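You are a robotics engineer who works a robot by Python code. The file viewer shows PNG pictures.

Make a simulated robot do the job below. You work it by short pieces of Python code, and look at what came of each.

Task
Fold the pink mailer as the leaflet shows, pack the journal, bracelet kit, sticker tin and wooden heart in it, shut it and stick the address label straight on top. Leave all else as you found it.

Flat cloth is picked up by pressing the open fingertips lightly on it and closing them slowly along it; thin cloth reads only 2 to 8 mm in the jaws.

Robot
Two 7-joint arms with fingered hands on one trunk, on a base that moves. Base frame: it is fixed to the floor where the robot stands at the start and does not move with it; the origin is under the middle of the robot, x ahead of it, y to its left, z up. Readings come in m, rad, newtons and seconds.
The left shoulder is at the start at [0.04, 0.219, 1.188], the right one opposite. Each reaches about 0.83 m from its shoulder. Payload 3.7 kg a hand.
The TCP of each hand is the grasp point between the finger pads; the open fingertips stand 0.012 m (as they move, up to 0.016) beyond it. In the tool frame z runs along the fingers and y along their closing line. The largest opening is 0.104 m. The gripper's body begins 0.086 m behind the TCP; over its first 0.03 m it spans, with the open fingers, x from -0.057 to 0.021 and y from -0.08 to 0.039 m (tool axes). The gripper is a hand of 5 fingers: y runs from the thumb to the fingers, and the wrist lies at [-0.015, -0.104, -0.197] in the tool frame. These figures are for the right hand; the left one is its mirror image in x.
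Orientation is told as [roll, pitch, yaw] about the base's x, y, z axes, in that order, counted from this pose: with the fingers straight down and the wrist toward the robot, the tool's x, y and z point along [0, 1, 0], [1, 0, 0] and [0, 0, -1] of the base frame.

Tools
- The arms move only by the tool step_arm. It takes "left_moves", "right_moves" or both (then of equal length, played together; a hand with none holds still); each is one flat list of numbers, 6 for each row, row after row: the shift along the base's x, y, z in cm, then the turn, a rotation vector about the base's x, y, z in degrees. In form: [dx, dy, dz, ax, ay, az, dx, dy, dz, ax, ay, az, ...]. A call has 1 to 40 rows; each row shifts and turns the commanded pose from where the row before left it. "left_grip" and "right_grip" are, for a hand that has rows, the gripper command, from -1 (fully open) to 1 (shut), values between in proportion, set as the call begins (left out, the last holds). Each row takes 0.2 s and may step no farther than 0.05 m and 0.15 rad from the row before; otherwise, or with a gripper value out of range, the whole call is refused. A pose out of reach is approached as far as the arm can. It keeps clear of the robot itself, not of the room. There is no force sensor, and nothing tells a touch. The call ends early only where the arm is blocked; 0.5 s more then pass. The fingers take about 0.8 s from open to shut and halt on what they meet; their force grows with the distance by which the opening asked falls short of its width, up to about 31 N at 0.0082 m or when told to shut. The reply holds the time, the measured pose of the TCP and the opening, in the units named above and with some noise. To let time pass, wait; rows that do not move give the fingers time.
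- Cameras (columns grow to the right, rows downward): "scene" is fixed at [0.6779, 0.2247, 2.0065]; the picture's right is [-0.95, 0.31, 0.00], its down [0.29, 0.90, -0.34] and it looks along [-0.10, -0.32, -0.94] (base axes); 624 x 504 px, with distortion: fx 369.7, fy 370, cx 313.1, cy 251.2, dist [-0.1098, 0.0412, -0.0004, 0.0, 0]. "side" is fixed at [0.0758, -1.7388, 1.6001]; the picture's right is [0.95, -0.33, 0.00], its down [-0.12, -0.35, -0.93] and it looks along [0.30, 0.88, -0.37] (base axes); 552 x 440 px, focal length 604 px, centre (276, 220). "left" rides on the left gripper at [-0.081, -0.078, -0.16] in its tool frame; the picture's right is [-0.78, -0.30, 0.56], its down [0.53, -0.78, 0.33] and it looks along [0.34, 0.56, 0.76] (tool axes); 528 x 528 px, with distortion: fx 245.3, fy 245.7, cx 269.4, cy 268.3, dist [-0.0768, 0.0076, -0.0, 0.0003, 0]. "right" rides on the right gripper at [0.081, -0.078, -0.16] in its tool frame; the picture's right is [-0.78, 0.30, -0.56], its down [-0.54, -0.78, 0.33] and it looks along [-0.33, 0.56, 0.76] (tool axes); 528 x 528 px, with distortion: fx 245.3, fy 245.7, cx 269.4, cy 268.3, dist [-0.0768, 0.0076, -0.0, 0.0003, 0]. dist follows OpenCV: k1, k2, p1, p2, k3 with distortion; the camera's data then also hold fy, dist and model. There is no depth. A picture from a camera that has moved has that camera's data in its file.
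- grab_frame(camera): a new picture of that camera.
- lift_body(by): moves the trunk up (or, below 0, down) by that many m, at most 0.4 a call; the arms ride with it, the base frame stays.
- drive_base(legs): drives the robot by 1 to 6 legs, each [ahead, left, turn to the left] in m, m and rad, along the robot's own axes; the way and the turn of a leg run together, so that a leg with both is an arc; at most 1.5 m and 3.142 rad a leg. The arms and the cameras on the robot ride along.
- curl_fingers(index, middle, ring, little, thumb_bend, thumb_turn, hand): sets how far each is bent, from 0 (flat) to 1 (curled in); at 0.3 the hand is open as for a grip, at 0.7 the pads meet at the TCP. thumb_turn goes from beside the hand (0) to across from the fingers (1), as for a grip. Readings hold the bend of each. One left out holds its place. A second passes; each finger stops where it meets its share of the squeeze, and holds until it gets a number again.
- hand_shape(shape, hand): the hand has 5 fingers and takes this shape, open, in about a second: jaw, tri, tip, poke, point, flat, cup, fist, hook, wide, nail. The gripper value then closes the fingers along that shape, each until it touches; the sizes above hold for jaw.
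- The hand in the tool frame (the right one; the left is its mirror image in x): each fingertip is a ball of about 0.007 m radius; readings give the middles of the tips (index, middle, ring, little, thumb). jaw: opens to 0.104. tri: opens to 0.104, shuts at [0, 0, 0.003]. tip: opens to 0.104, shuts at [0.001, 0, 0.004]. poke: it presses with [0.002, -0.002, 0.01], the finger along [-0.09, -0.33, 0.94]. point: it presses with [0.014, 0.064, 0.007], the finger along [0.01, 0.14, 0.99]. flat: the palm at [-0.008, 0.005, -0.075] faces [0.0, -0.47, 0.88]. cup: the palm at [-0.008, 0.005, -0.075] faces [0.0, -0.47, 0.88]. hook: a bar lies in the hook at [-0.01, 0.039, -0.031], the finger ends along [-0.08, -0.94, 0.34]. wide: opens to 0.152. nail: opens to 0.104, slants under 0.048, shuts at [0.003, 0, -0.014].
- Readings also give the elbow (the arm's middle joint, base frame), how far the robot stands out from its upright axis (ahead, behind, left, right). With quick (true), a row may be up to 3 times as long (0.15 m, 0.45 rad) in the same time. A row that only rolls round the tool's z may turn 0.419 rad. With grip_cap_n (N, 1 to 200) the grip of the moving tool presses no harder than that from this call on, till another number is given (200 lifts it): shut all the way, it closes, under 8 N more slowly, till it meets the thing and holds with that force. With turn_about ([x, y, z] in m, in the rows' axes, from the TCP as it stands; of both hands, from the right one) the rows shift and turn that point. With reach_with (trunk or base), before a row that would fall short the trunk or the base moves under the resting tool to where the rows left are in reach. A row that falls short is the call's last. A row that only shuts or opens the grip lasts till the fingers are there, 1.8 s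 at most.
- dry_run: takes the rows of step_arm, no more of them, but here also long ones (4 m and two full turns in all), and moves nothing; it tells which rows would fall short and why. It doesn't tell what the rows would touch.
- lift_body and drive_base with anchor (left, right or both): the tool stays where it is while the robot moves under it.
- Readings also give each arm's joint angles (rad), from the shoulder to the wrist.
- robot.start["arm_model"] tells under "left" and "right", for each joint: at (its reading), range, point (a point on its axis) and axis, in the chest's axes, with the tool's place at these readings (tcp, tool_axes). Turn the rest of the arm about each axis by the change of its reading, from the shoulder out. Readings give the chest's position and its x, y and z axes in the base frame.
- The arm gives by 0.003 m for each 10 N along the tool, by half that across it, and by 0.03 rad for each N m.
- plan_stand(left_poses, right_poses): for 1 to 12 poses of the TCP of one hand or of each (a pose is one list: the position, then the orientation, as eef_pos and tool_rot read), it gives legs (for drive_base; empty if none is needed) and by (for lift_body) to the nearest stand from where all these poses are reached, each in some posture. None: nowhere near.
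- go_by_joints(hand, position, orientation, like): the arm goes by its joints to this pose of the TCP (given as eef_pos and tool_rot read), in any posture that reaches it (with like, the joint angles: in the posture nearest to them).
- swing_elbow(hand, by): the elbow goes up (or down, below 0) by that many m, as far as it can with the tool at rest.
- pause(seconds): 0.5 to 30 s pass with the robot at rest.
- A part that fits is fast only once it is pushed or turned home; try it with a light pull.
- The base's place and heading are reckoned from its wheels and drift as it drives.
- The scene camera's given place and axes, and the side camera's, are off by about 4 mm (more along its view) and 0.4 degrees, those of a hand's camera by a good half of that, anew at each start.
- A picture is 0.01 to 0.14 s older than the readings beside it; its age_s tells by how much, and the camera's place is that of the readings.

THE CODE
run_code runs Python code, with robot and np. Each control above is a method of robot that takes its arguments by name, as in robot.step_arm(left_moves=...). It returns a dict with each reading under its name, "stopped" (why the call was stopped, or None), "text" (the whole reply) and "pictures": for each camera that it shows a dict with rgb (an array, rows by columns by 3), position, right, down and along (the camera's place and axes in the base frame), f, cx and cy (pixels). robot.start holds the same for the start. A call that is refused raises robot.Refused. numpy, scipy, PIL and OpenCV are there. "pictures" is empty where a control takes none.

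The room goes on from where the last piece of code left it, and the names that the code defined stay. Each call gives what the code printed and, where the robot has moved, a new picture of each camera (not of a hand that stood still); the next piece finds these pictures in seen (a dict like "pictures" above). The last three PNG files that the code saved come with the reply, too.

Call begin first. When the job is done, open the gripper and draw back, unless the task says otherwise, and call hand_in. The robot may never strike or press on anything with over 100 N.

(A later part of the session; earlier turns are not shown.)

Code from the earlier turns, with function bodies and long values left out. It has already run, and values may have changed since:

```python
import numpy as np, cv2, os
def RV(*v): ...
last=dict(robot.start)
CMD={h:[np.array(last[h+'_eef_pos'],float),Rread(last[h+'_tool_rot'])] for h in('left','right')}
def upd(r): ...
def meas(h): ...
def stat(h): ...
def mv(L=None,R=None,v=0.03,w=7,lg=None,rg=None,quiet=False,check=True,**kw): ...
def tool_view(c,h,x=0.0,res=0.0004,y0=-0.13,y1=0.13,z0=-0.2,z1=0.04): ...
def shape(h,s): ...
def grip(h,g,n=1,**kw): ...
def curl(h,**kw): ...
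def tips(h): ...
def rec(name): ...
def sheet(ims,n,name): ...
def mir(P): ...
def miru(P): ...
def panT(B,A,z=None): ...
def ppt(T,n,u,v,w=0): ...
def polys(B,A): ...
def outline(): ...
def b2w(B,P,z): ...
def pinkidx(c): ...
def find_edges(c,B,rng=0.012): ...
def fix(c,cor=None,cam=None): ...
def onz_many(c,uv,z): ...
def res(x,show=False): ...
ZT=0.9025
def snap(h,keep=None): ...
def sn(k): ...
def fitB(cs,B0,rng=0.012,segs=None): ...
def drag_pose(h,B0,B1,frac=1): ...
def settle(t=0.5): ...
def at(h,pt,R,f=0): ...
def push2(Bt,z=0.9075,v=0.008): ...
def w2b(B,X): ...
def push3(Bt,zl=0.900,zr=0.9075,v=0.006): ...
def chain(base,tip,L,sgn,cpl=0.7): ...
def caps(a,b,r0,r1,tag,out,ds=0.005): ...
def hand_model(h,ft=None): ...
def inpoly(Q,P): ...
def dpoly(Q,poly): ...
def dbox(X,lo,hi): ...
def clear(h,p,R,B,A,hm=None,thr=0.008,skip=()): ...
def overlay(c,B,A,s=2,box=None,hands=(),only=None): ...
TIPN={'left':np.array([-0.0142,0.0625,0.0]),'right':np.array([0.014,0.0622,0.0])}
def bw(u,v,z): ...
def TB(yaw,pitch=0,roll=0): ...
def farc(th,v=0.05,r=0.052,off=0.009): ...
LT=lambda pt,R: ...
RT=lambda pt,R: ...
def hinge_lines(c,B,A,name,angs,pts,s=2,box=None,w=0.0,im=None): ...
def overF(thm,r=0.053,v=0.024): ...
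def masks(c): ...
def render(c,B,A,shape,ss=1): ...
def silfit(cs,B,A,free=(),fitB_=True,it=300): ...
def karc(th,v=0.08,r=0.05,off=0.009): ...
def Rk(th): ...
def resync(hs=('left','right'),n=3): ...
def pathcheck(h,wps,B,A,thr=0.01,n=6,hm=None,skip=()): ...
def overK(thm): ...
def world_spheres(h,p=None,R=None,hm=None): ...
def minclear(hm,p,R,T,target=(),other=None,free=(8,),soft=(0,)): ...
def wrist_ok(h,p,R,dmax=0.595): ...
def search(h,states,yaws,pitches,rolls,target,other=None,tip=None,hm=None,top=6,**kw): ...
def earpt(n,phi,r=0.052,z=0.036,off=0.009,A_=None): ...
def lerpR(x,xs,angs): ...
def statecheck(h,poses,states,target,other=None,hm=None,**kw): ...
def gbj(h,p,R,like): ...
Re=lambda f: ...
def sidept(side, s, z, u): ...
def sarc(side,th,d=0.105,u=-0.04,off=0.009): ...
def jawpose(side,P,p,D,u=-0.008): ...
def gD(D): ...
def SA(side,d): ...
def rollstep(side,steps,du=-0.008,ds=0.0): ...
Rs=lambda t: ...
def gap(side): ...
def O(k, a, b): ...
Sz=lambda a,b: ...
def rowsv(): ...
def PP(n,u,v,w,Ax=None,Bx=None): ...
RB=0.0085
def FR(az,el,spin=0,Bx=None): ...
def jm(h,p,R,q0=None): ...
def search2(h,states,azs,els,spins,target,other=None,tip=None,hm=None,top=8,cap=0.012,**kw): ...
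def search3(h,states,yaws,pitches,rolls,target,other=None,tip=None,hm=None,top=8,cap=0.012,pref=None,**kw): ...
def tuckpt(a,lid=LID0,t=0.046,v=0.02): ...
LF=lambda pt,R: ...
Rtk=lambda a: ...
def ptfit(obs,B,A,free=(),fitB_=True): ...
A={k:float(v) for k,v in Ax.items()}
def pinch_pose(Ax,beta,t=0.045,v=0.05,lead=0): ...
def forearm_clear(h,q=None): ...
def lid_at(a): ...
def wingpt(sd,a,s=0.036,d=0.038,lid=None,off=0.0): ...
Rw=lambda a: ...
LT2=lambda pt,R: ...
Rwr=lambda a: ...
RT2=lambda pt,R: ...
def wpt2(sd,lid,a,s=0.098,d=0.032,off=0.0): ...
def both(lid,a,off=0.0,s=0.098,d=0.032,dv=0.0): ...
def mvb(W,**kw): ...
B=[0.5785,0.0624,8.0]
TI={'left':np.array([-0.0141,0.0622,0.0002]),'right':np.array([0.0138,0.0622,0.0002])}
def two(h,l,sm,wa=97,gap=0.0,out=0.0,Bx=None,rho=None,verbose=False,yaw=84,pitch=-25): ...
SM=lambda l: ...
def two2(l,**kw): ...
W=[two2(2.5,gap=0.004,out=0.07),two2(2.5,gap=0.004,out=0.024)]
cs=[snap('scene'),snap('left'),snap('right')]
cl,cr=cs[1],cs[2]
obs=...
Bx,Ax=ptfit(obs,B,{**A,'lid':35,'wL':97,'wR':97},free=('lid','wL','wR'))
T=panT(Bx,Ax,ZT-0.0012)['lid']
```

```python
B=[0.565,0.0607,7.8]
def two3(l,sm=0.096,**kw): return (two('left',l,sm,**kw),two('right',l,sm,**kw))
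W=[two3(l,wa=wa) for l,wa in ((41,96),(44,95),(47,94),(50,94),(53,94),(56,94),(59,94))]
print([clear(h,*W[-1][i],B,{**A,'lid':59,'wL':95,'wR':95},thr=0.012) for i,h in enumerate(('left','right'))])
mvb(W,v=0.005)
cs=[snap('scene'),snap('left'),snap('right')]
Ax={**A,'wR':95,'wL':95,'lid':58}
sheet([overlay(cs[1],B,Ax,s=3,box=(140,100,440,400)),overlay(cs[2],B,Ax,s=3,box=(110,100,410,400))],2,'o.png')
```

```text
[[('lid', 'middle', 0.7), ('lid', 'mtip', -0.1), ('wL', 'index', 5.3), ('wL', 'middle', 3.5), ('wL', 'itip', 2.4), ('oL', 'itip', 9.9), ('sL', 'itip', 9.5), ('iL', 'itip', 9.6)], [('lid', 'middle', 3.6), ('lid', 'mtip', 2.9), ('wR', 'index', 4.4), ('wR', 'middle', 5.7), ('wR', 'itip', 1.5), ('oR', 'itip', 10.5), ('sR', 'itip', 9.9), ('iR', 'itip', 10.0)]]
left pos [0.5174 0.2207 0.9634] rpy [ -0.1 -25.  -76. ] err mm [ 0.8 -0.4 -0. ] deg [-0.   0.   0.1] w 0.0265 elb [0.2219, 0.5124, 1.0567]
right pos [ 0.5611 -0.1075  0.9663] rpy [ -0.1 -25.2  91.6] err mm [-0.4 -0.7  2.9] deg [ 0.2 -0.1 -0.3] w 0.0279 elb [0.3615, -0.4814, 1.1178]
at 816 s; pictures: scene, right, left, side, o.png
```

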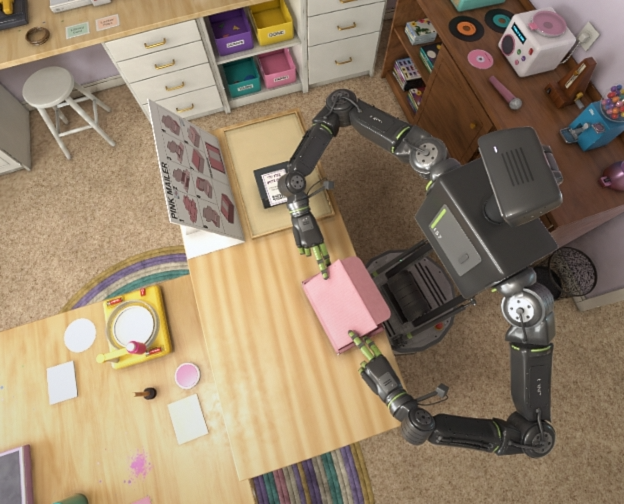

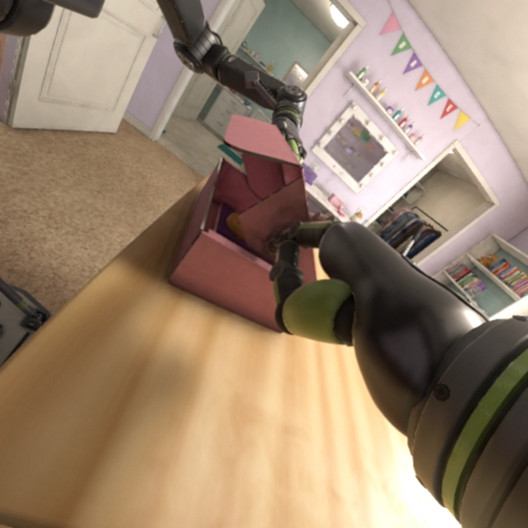

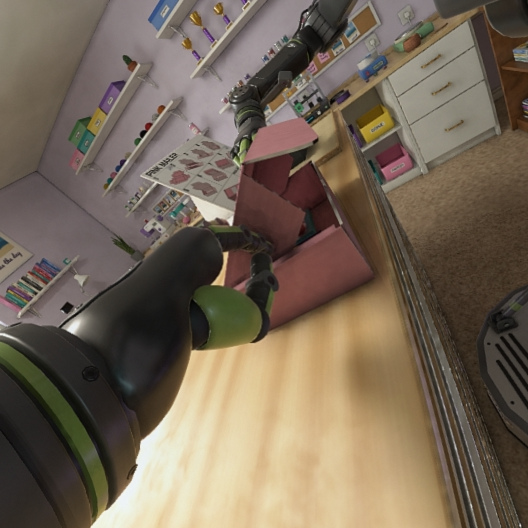

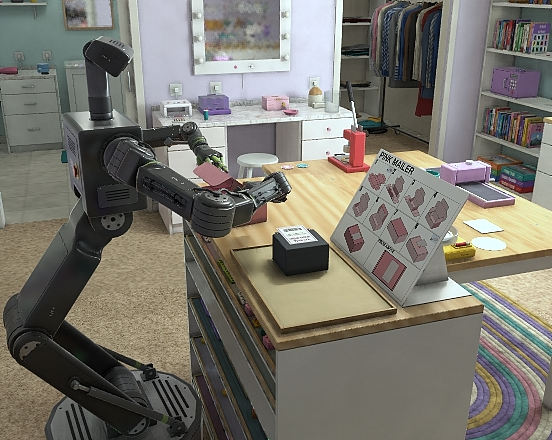

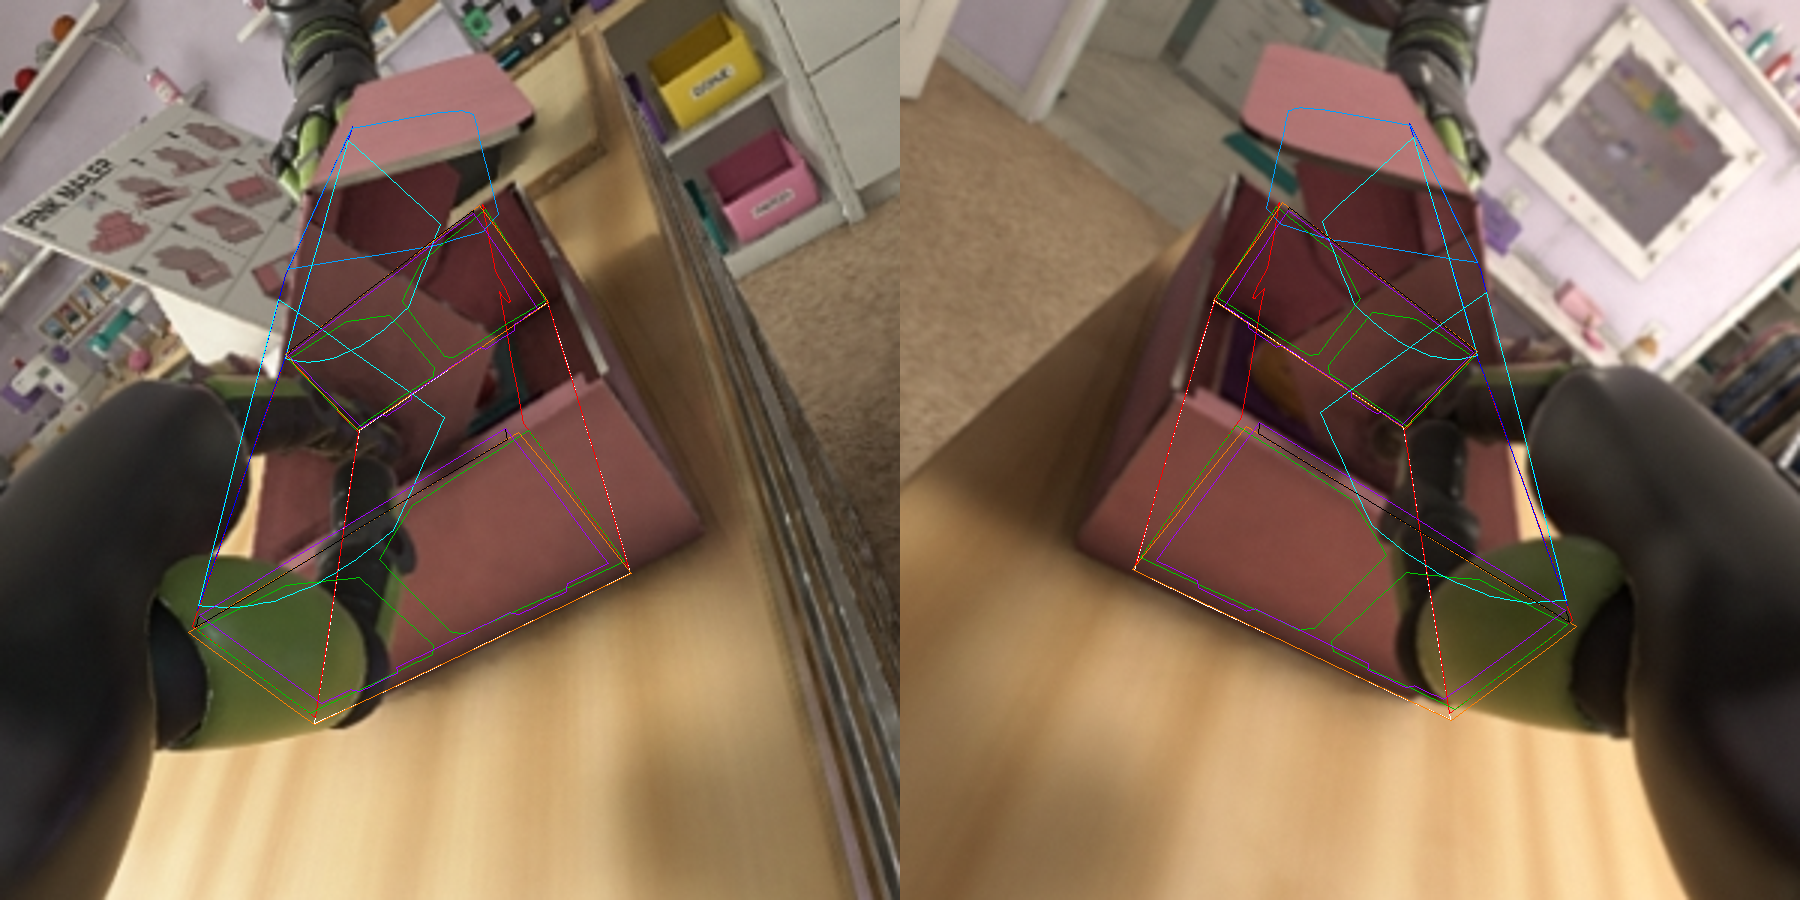

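```python
cl,cr=cs[1],cs[2]
obs=[(cl,'F',-0.1405,0.11,341,222.7),(cl,'base',-0.0715,0.113,375.3,276.7),(cl,'lid',0.279,0.102,242.3,162.7),(cl,'wL',0.25,0.16,301,209.3),(cl,'F',-0.1405,-0.11,311,161),
(cr,'F',-0.1405,-0.11,202.3,228.3),(cr,'base',-0.0715,-0.113,168.7,280.7),(cr,'lid',0.279,-0.102,302.7,165),(cr,'wR',0.25,-0.16,240.7,216.7)]
Bx,Ax=ptfit(obs,B,{**A,'lid':48,'wL':97,'wR':97},free=('lid','wL','wR'))
T=panT(Bx,Ax,ZT-0.0012)['lid']
for h in ('left','right'): print((tips(h)[:2]-T[:3,3])@T[:3,:3]-[0.14,0,0], w2b(Bx,tips(h)[:2]))
sheet([overlay(cs[1],Bx,Ax,s=3,box=(140,100,440,400)),overlay(cs[2],Bx,Ax,s=3,box=(110,100,410,400))],2,'o.png')
print(b2w(Bx,np.array([[-0.0715,0.113],[-0.0715,-0.113]]),0.9))
```

```text
pt [0.5411 0.0583 9.8659] {'lid': 51.5, 'wL': 101.9, 'wR': 94.1} res [ 1.9  0.4  0.8  0.8 -0.5  2.3  0.2 -0.1  0.3 -0.8 -0.3  0.2 -0.8  1.8  0.   4.2  0.1  0. ]
[[ 0.0716  0.1082  0.0336]
 [ 0.0693  0.0777 -0.0157]] [[-0.0055  0.1082  0.0855]
 [ 0.027   0.0777  0.1227]]
[[ 0.0806 -0.1094  0.0363]
 [ 0.0836 -0.081  -0.014 ]] [[-0.0142 -0.1094  0.089 ]
 [ 0.0147 -0.081   0.1302]]
[[ 0.4513  0.1573  0.9   ]
 [ 0.49   -0.0653  0.9   ]]
at 816 s; pictures: o.png
```

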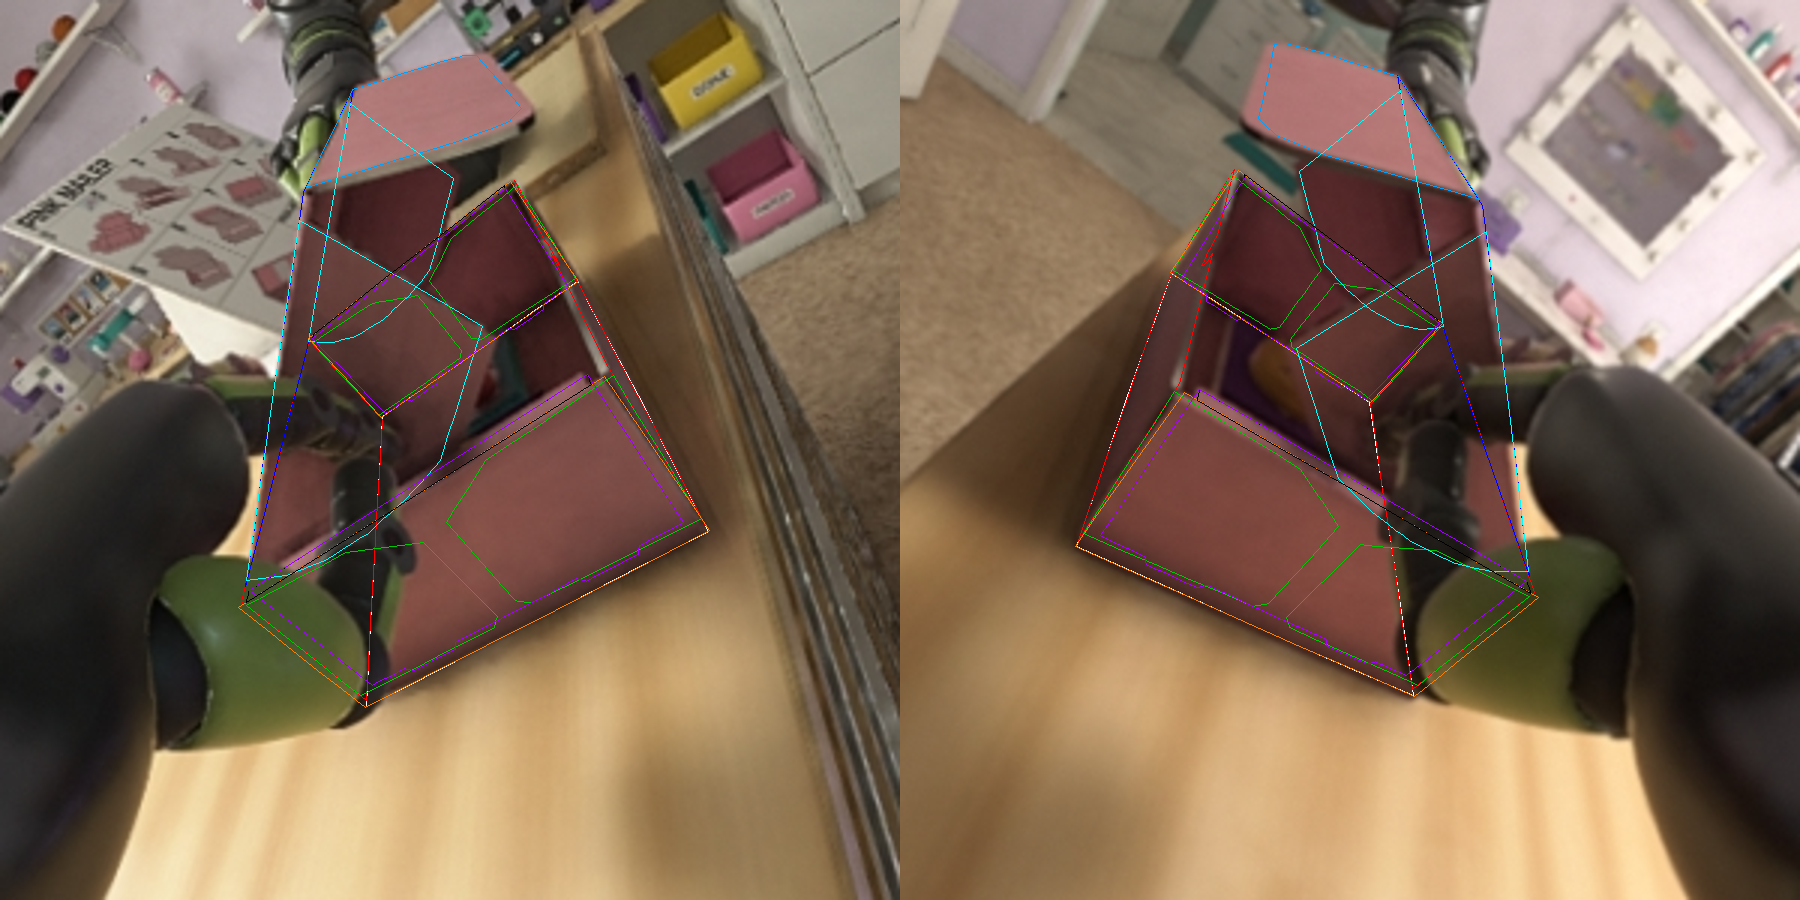

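```python
B=[0.5412,0.0583,9.6];A.update(lid=49.0,wL=92.0,wR=92.0,tuck=61.0)
ub=RV(0,0,B[2])@np.array([1.,0,0]); vb=RV(0,0,B[2])@np.array([0,1.,0])
RL_,RR_=TB(-84,-25,0),TB(84,-25,0)
def idx(u,z,v=0.1105): return (at('left',bw(u,v,z),RL_,TI['left']),at('right',bw(u,-v,z),RR_,TI['right']))
mvb([idx(-0.004,0.083,0.1095),idx(0.003,0.0775)],v=0.003)
for h in ('left','right'): print(w2b(B,tips(h)[:2]))
mvb([idx(0.005,0.0725)],v=0.003); settle(0.5)
for h in ('left','right'): print(w2b(B,tips(h)[:2]),last[h+'_fingertips'][:2]); stat(h)
cs=[snap('scene'),snap('left'),snap('right')]
sheet([overlay(cs[1],B,A,s=3,box=(140,100,440,400)),overlay(cs[2],B,A,s=3,box=(110,100,410,400))],2,'o.png')
```

```text
left pos [0.5263 0.2259 0.9559] rpy [ -0.3 -25.2 -74.3] err mm [ 2.2 -0.   2. ] deg [-0.3  0.2  0. ] w 0.0269 elb [0.2211, 0.5129, 1.0511]
right pos [ 0.5817 -0.1079  0.9547] rpy [  0.  -25.2  93.3] err mm [ 1.8 -2.3  0.8] deg [ 0.2  0.  -0.3] w 0.0281 elb [0.3767, -0.4733, 1.11]
[[0.0047 0.1113 0.0796]
 [0.0334 0.0809 0.1164]]
[[ 0.0046 -0.1135  0.0787]
 [ 0.0314 -0.0834  0.1211]]
left pos [0.5263 0.2263 0.9509] rpy [ -0.3 -25.2 -74.3] err mm [0.2 0.  2. ] deg [-0.3  0.2 -0. ] w 0.0272 elb [0.2237, 0.5133, 1.0502]
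right pos [ 0.582  -0.1064  0.9506] rpy [  0.1 -25.7  93.2] err mm [ 0.1 -1.1  1.7] deg [ 0.7  0.1 -0.4] w 0.0281 elb [0.3773, -0.4697, 1.1067]
[[0.0063 0.1093 0.0751]
 [0.0321 0.0811 0.1136]] [[-0.0136, 0.0638, 0.0005], [0.0089, 0.1081, -0.0214]]
left pos [0.5265 0.2265 0.9507] rpy [ -0.3 -25.3 -74.2] err mm [0.4 0.2 1.8] deg [-0.3  0.2  0.1] w 0.0274 elb [0.2236, 0.5108, 1.0487]
[[ 0.0054 -0.1112  0.0757]
 [ 0.026  -0.0822  0.1207]] [[0.0135, 0.0629, -0.0004], [-0.0037, 0.1103, -0.0277]]
right pos [ 0.5817 -0.1062  0.9508] rpy [  0.2 -25.4  93.2] err mm [-0.2 -0.9  1.9] deg [ 0.4  0.2 -0.3] w 0.0282 elb [0.3773, -0.4697, 1.1067]
at 821 s; pictures: scene, right, left, side, o.png
```

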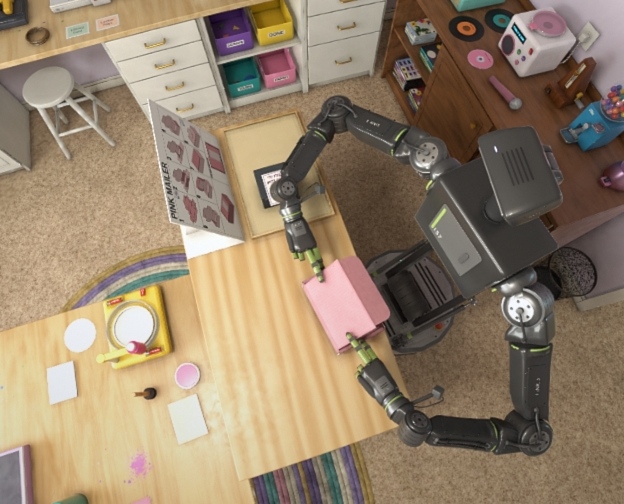

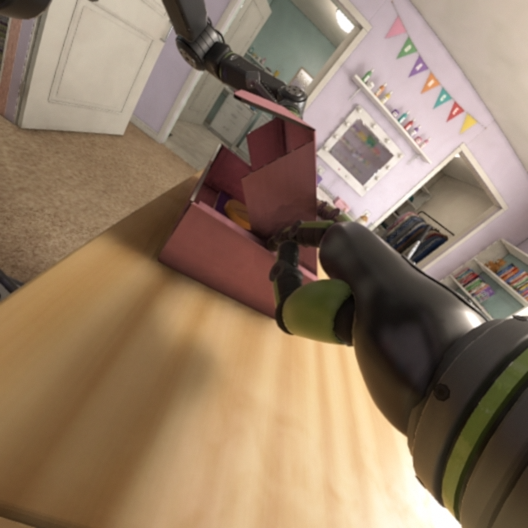

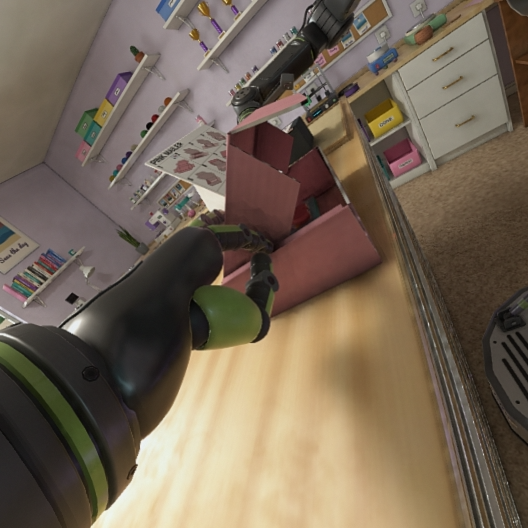

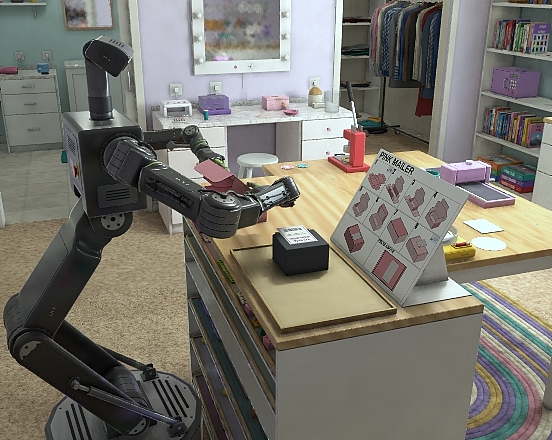

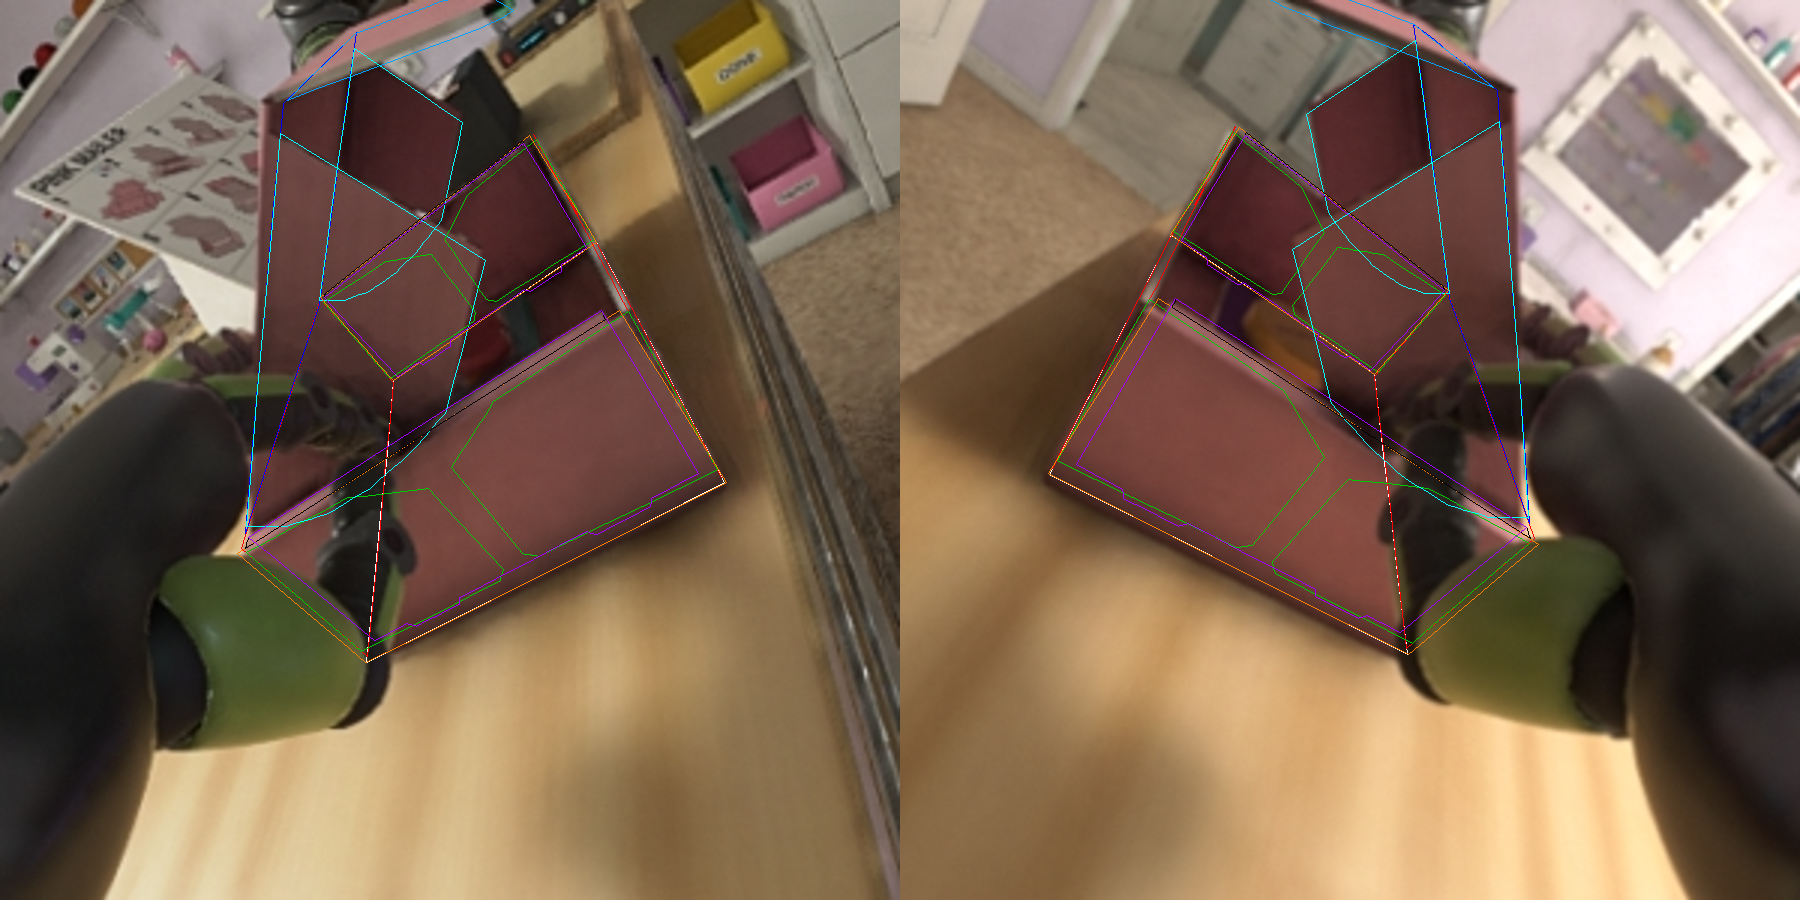

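```python
mvb([idx(0.005,0.0703)],v=0.003)
for b in (0.05,0.10):
    curl('left',middle=b); curl('right',middle=b)
    for h in ('left','right'): print(b,h,w2b(B,tips(h)[:2]).round(4).tolist(),last[h+'_bend'][:2])
stat('left');stat('right')
cs=[snap('scene'),snap('left'),snap('right')]
Ax={**A,'lid':57}
sheet([overlay(cs[1],B,Ax,s=3,box=(140,100,440,400)),overlay(cs[2],B,Ax,s=3,box=(110,100,410,400))],2,'o.png')
```

```text
left pos [0.5264 0.2273 0.9496] rpy [ -0.4 -25.6 -74.3] err mm [0.3 1.  2.9] deg [-0.6  0.2 -0. ] w 0.0277 elb [0.2236, 0.5108, 1.0487]
right pos [ 0.5817 -0.1069  0.9512] rpy [  0.1 -25.8  93. ] err mm [-0.2 -1.6  4.5] deg [ 0.8  0.1 -0.5] w 0.0282 elb [0.378, -0.469, 1.1059]
0.05 left [[0.0071, 0.1098, 0.0743], [0.0303, 0.0857, 0.1049]] [0.28, 0.04]
0.05 right [[0.0066, -0.1113, 0.0758], [0.0344, -0.0865, 0.1029]] [0.28, 0.05]
0.1 left [[0.008, 0.1122, 0.0749], [0.0231, 0.0904, 0.1002]] [0.28, 0.07]
0.1 right [[0.0051, -0.1113, 0.0745], [0.032, -0.0909, 0.095]] [0.29, 0.11]
left pos [0.5261 0.2286 0.95  ] rpy [ -0.4 -25.5 -74. ] err mm [-0.   2.3  3.3] deg [-0.6  0.2  0.2] w 0.0279 elb [0.2197, 0.5108, 1.0479]
right pos [ 0.5822 -0.1054  0.9502] rpy [ -0.1 -25.9  93.6] err mm [ 0.3 -0.1  3.5] deg [ 0.9  0.  -0. ] w 0.0282 elb [0.3825, -0.4703, 1.1037]
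at 827 s; pictures: scene, side, o.png
```

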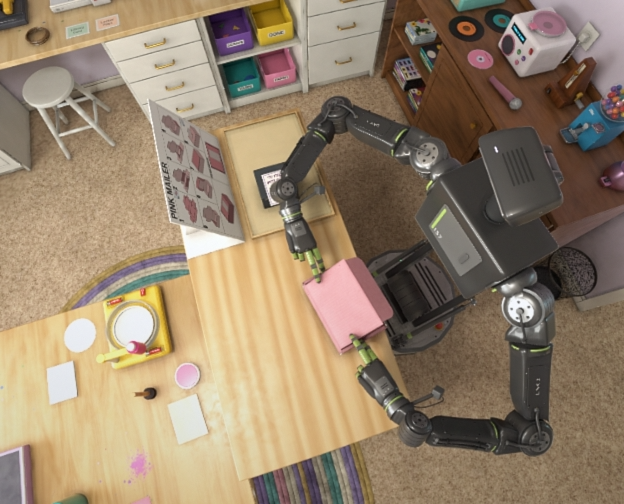

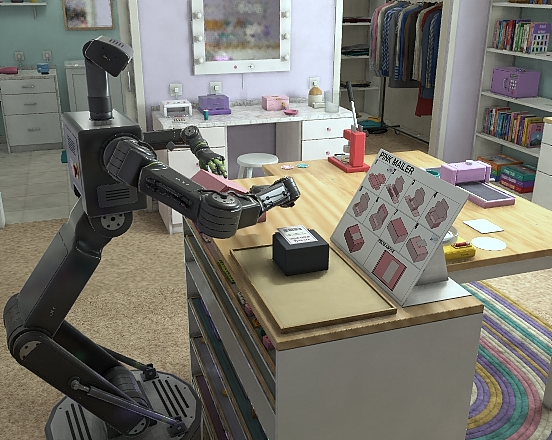

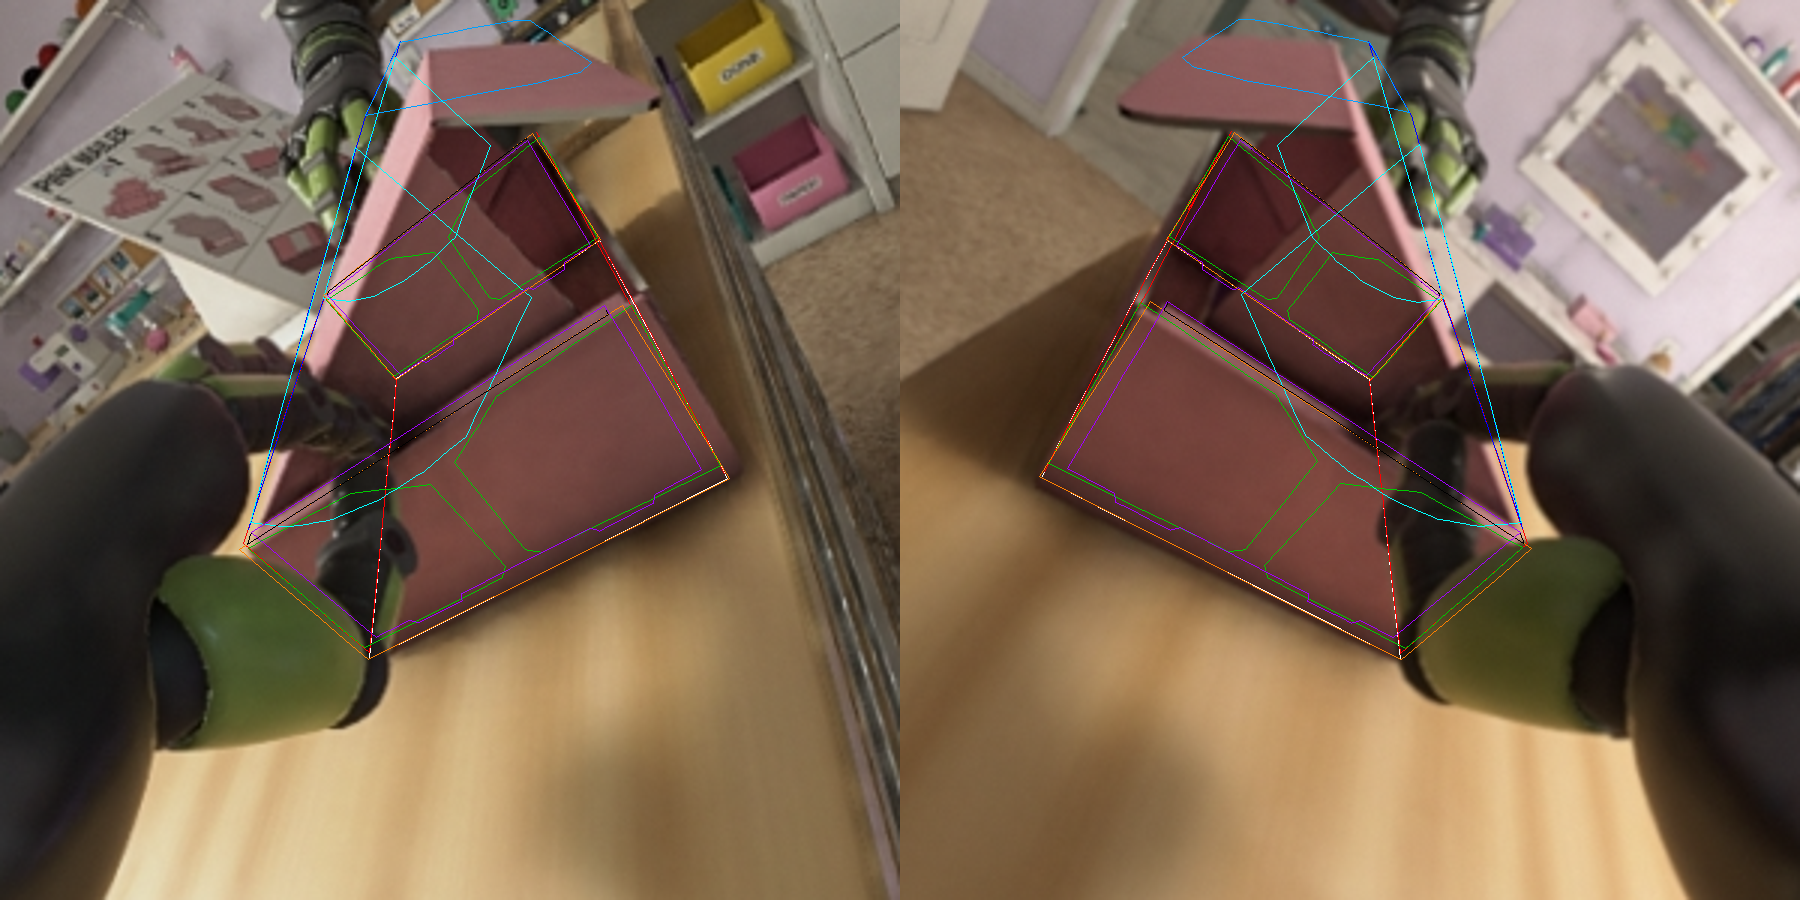

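```python
curl('left',middle=0.0)
pL,RL0=CMD['left']
mv(L=[(pL+[0,0,0.010]+0.002*vb,RL0),(pL+[0,0,0.03]+0.03*vb,RL0),(pL+[0,0,0.05]+0.08*vb,RL0)],v=0.01)
curl('right',middle=0.06)
print(w2b(B,tips('right')[:2]).round(4).tolist(),last['right_bend'][:2])
curl('left',thumb_bend=0.45,thumb_turn=0.6); shape('left','point'); settle(1.0); print(last['left_fingertips'])
cs=[snap('scene'),snap('left'),snap('right')]
Ax={**A,'lid':58};Bx=[0.5395,0.058,10.3]
sheet([overlay(cs[1],Bx,Ax,s=3,box=(200,100,500,400)),overlay(cs[2],Bx,Ax,s=3,box=(110,100,410,400))],2,'o.png')
```

```text
left pos [0.5132 0.3056 0.998 ] rpy [ -0.3 -25.  -74.3] err mm [0.4 0.5 1.3] deg [-0.1  0.3 -0. ] w 0.0272 elb [0.1956, 0.53, 1.0839]
[[0.0052, -0.1105, 0.075], [0.0236, -0.0884, 0.0968]] [0.28, 0.08]
[[-0.014, 0.0616, -0.0008], [0.0103, -0.0063, -0.0567], [0.0236, -0.0097, -0.0633], [0.037, -0.01, -0.0663], [-0.0185, 0.0313, -0.0263]]
at 836 s; pictures: scene, left, side, o.png
```

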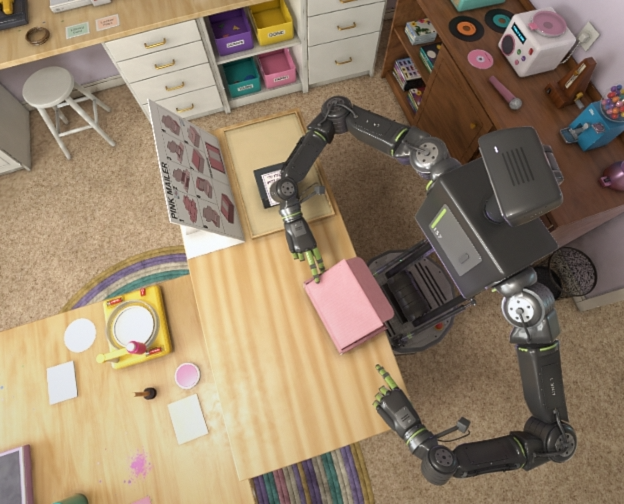

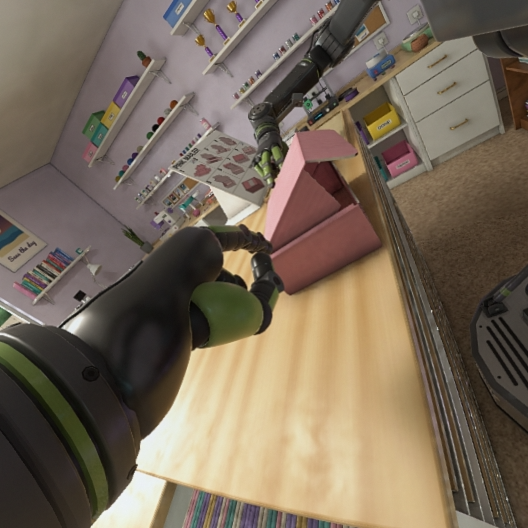

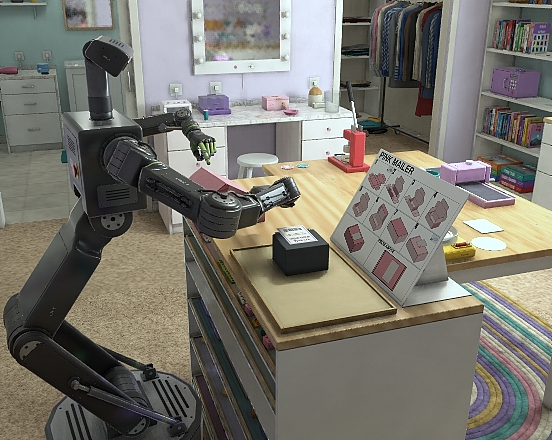

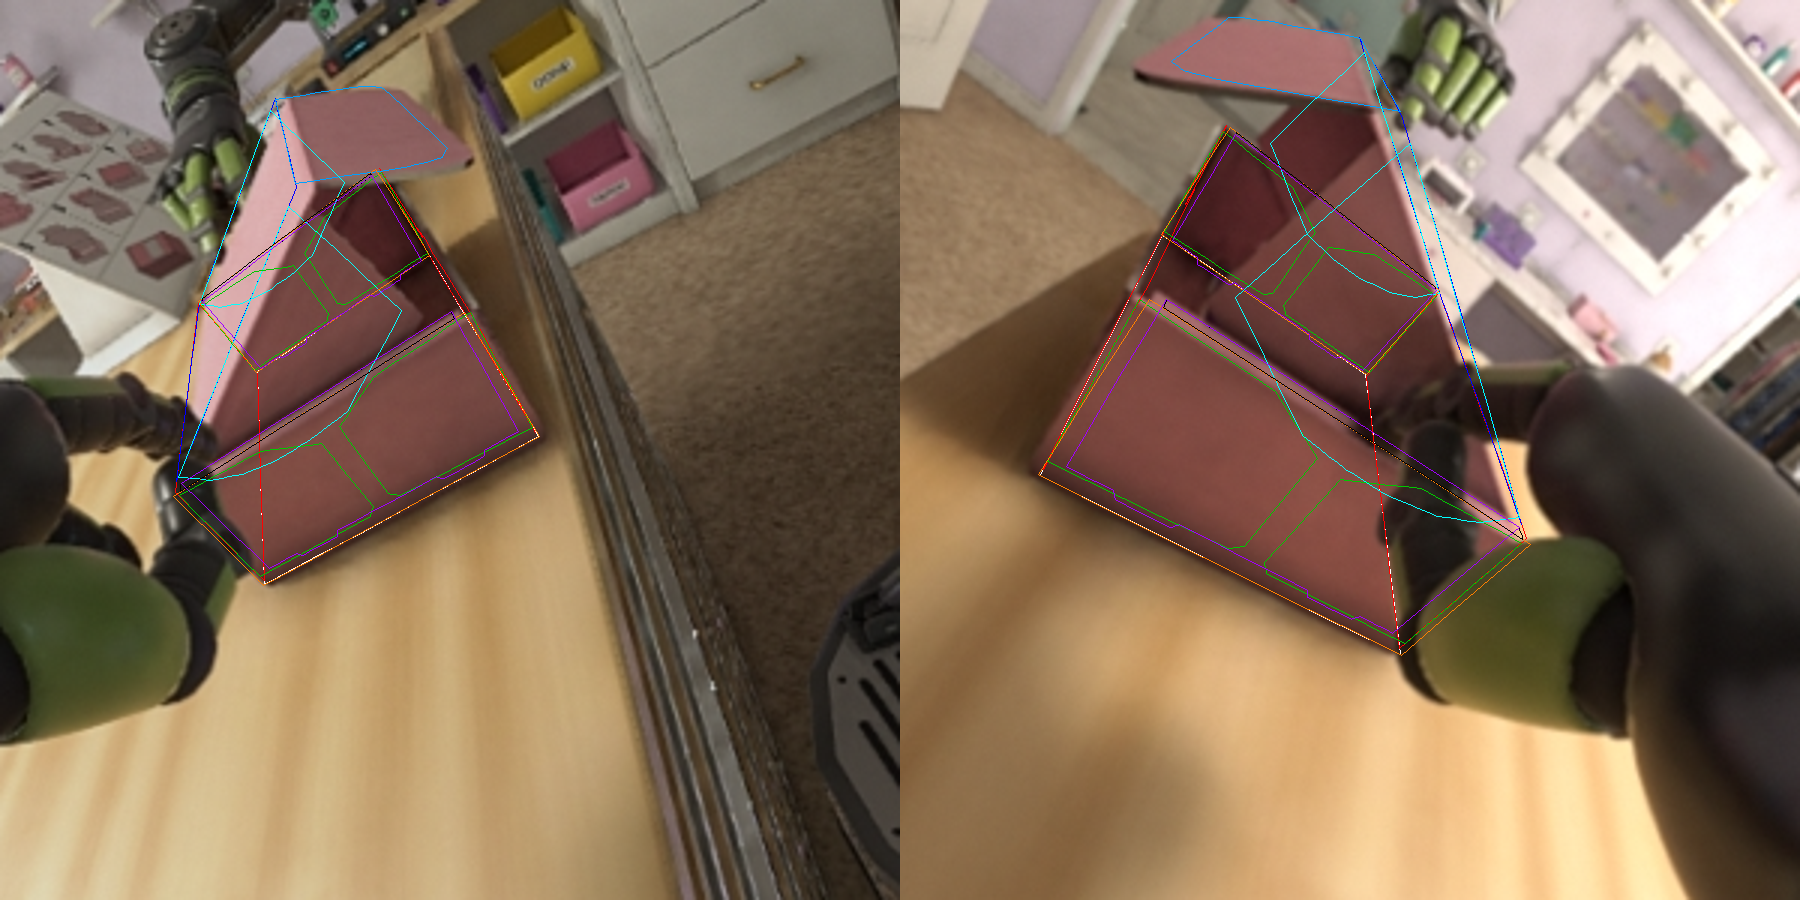

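```python
cl,cr=cs[1],cs[2]
obs=[(cl,'lid',0.279,0.102,305.3,161),(cl,'lid',0.279,-0.102,296.7,132.7),(cl,'tuck',0.333,0.091,356,154.3),(cl,'F',-0.1405,0.11,359,201.7),(cl,'base',-0.0715,0.113,380.3,245.3),(cl,'base',0.0715,0.113,288.3,294.7),
(cr,'lid',0.279,-0.102,268.7,136),(cr,'tuck',0.333,-0.091,190,125.3),(cr,'F',-0.1405,-0.11,187,197.3),(cr,'base',-0.0715,-0.113,154,256.7),(cr,'F',-0.1405,0.11,218,142)]
Bx,Ax=ptfit(obs,Bx,{**A,'lid':62,'tuck':56,'wL':88,'wR':88},free=('lid','tuck','F','K'))
sheet([overlay(cs[1],Bx,Ax,s=3,box=(200,100,500,400)),overlay(cs[2],Bx,Ax,s=3,box=(110,100,410,400))],2,'o.png')
print(last['left_joint angles'],last['chest position'])
```

```text
pt [ 0.5379  0.0579 10.1189] {'lid': 56.2, 'tuck': 62.2, 'F': 87.4, 'K': 93.4} res [ 1.   0.4 -0.3 -1.  -1.2 -0.2 -1.8 -0.1 -0.   0.1  0.4 -0.1 -4.3 -0.   1.6  0.1  0.6 -1.8 -0.1  0.9 -1.2 -0.7]
[0.616, 1.213, -0.517, 1.777, 2.269, -1.229, -1.148] [0.145, 0.0049, 1.1717]
at 836 s; pictures: o.png
```

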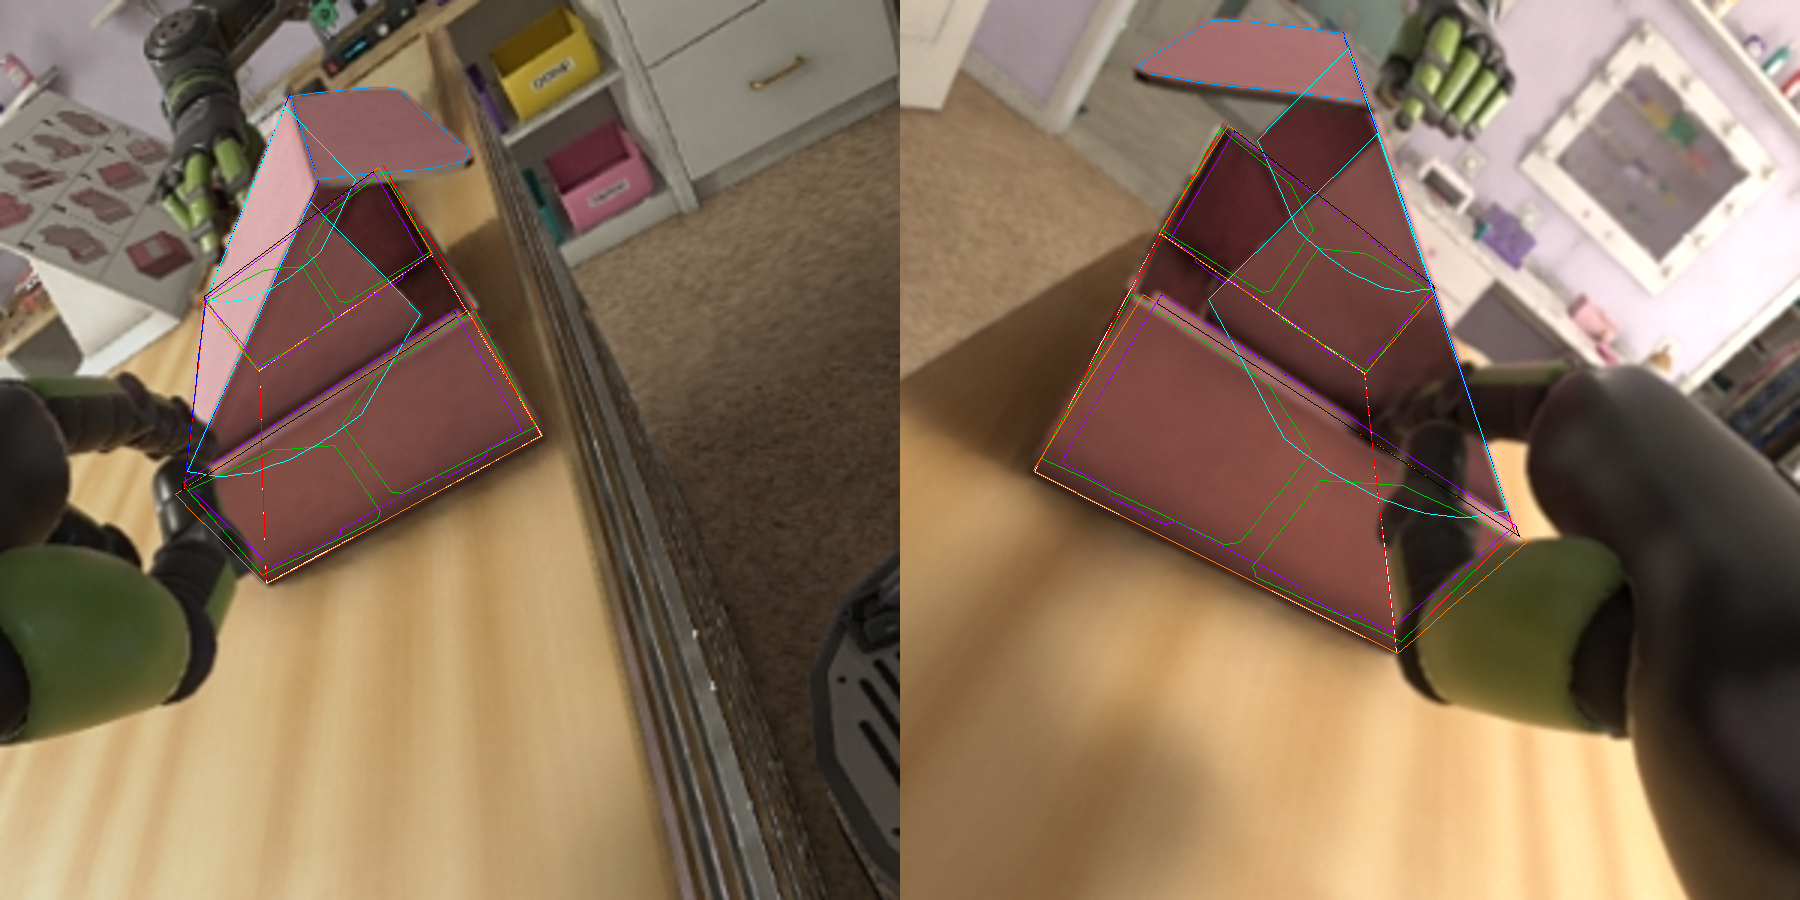

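```python
B=[0.5382,0.058,10.1];A.update(K=92.0,lid=57.8,tuck=62.0,F=87.5,wL=88.0,wR=88.0)
ub=RV(0,0,B[2])@np.array([1.,0,0]); vb=RV(0,0,B[2])@np.array([0,1.,0])
def tk(l,a,t,v,off=0.0,K=91.0): return PP('tuck',0.279+t,v,-RB-off,{'lid':l,'tuck':a,'K':K}),{**A,'lid':l,'tuck':a,'K':K}
othR=world_spheres('right')
for v in (-0.05,-0.02):
    print('v',v)
    st=[tk(58,62,0.036,v,K=92),tk(59,85,0.036,v),tk(60,104,0.035,v),tk(67,104,0.028,v),tk(73,102,0.02,v)]
    out=search3('left',st,range(-110,-49,10),range(-50,11,10),(-30,-20,-10,0,10,20),('tuck',),other=othR,top=0,cap=0.006)
    rs=[]
    for o in out:
        if o[0]<4: continue
        ms=[jm('left',np.array(s[0])-o[6]@TIPN['left'],o[6]) for s in (st[0],st[2])]
        rs.append((round(min(m[2] for m in ms),2),round(max(m[1] for m in ms),4),o[:5],ms[0][0].round(2)))
    rs.sort(key=lambda x:-x[0])
    for r_ in rs[:8]: print(r_)
```

```text
v -0.05
(np.float64(0.27), np.float64(0.0001), [4.4, -100, 10, 20, 'tuck:middle'], array([ 1.28,  0.4 , -0.98,  2.25,  1.34, -1.63, -0.15]))
(np.float64(0.2), np.float64(0.0001), [5.1, -90, 10, 20, 'tuck:middle'], array([ 1.28,  0.36, -0.99,  2.31,  1.25, -1.72,  0.07]))
(np.float64(0.16), np.float64(0.0001), [6.1, -80, 10, 20, 'lid:index'], array([ 1.29,  0.3 , -1.  ,  2.35,  1.18, -1.83,  0.3 ]))
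v -0.02
(np.float64(0.21), np.float64(0.0001), [4.4, -100, 10, 20, 'tuck:middle'], array([ 1.26,  0.5 , -0.93,  2.3 ,  1.39, -1.62, -0.2 ]))
at 836 s; pictures: none, as the robot has not moved
```

```python
mv(L=(np.array([0.52,0.31,1.05]),TB(-70,-15,0)))
p0_,R0_=meas('right')
r=upd(robot.drive_base(legs=[[-0.10,0.0,0.0]],anchor='right'))
print(r['stopped'],r['text'][:300]); print(last['robot x, y, heading'])
print(meas('right')[0]-p0_, w2b(B,tips('right')[:2]))
resync(('left',)); stat('left'); stat('right')
cs=[snap('scene'),snap('left'),snap('right')]
sheet([overlay(cs[1],B,A,s=3,box=(120,30,420,330)),overlay(cs[2],B,A,s=3,box=(110,100,410,400))],2,'o.png')
```

```text
left pos [0.521  0.3101 1.0509] rpy [ -0.1 -15.4 -59.9] err mm [1.  0.1 0.9] deg [-0.4 -0.2  0. ] w 0.096 elb [0.1955, 0.5379, 1.1195]
None t: 839.8
left_eef_pos: [0.4209, 0.296, 1.0514]
left_tool_rot: [-0.001, -0.269, -1.045]
left_grip_width: 0.096
left_shape: point
left_bend: [0.29, 1.0, 1.0, 1.0, 0.98, 0.87]
left_fingertips: [[-0.014, 0.0616, -0.0008], [0.0103, -0.0063, -0.0567], [0.0236, -0.0097, -0.0633], [0.037, -0.01, -0.0663], [
[0.0425, -0.0118, 0.141]
[-0.0012 -0.0001 -0.0007] [[ 0.0115 -0.1124  0.0729]
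 [ 0.0167 -0.087   0.1037]]
left pos [0.4212 0.2961 1.0512] rpy [ -0.2 -15.5 -59.9] err mm [ 0.1 -0.  -0. ] deg [-0.1 -0.  -0.1] w 0.096 elb [0.0901, 0.5264, 1.1209]
right pos [ 0.5818 -0.1061  0.9502] rpy [  0.3 -26.   93.2] err mm [-0.1 -0.8  3.5] deg [ 0.9  0.4 -0.3] w 0.0285 elb [0.3448, -0.4211, 1.0876]
at 841 s; pictures: scene, left, side, o.png
```

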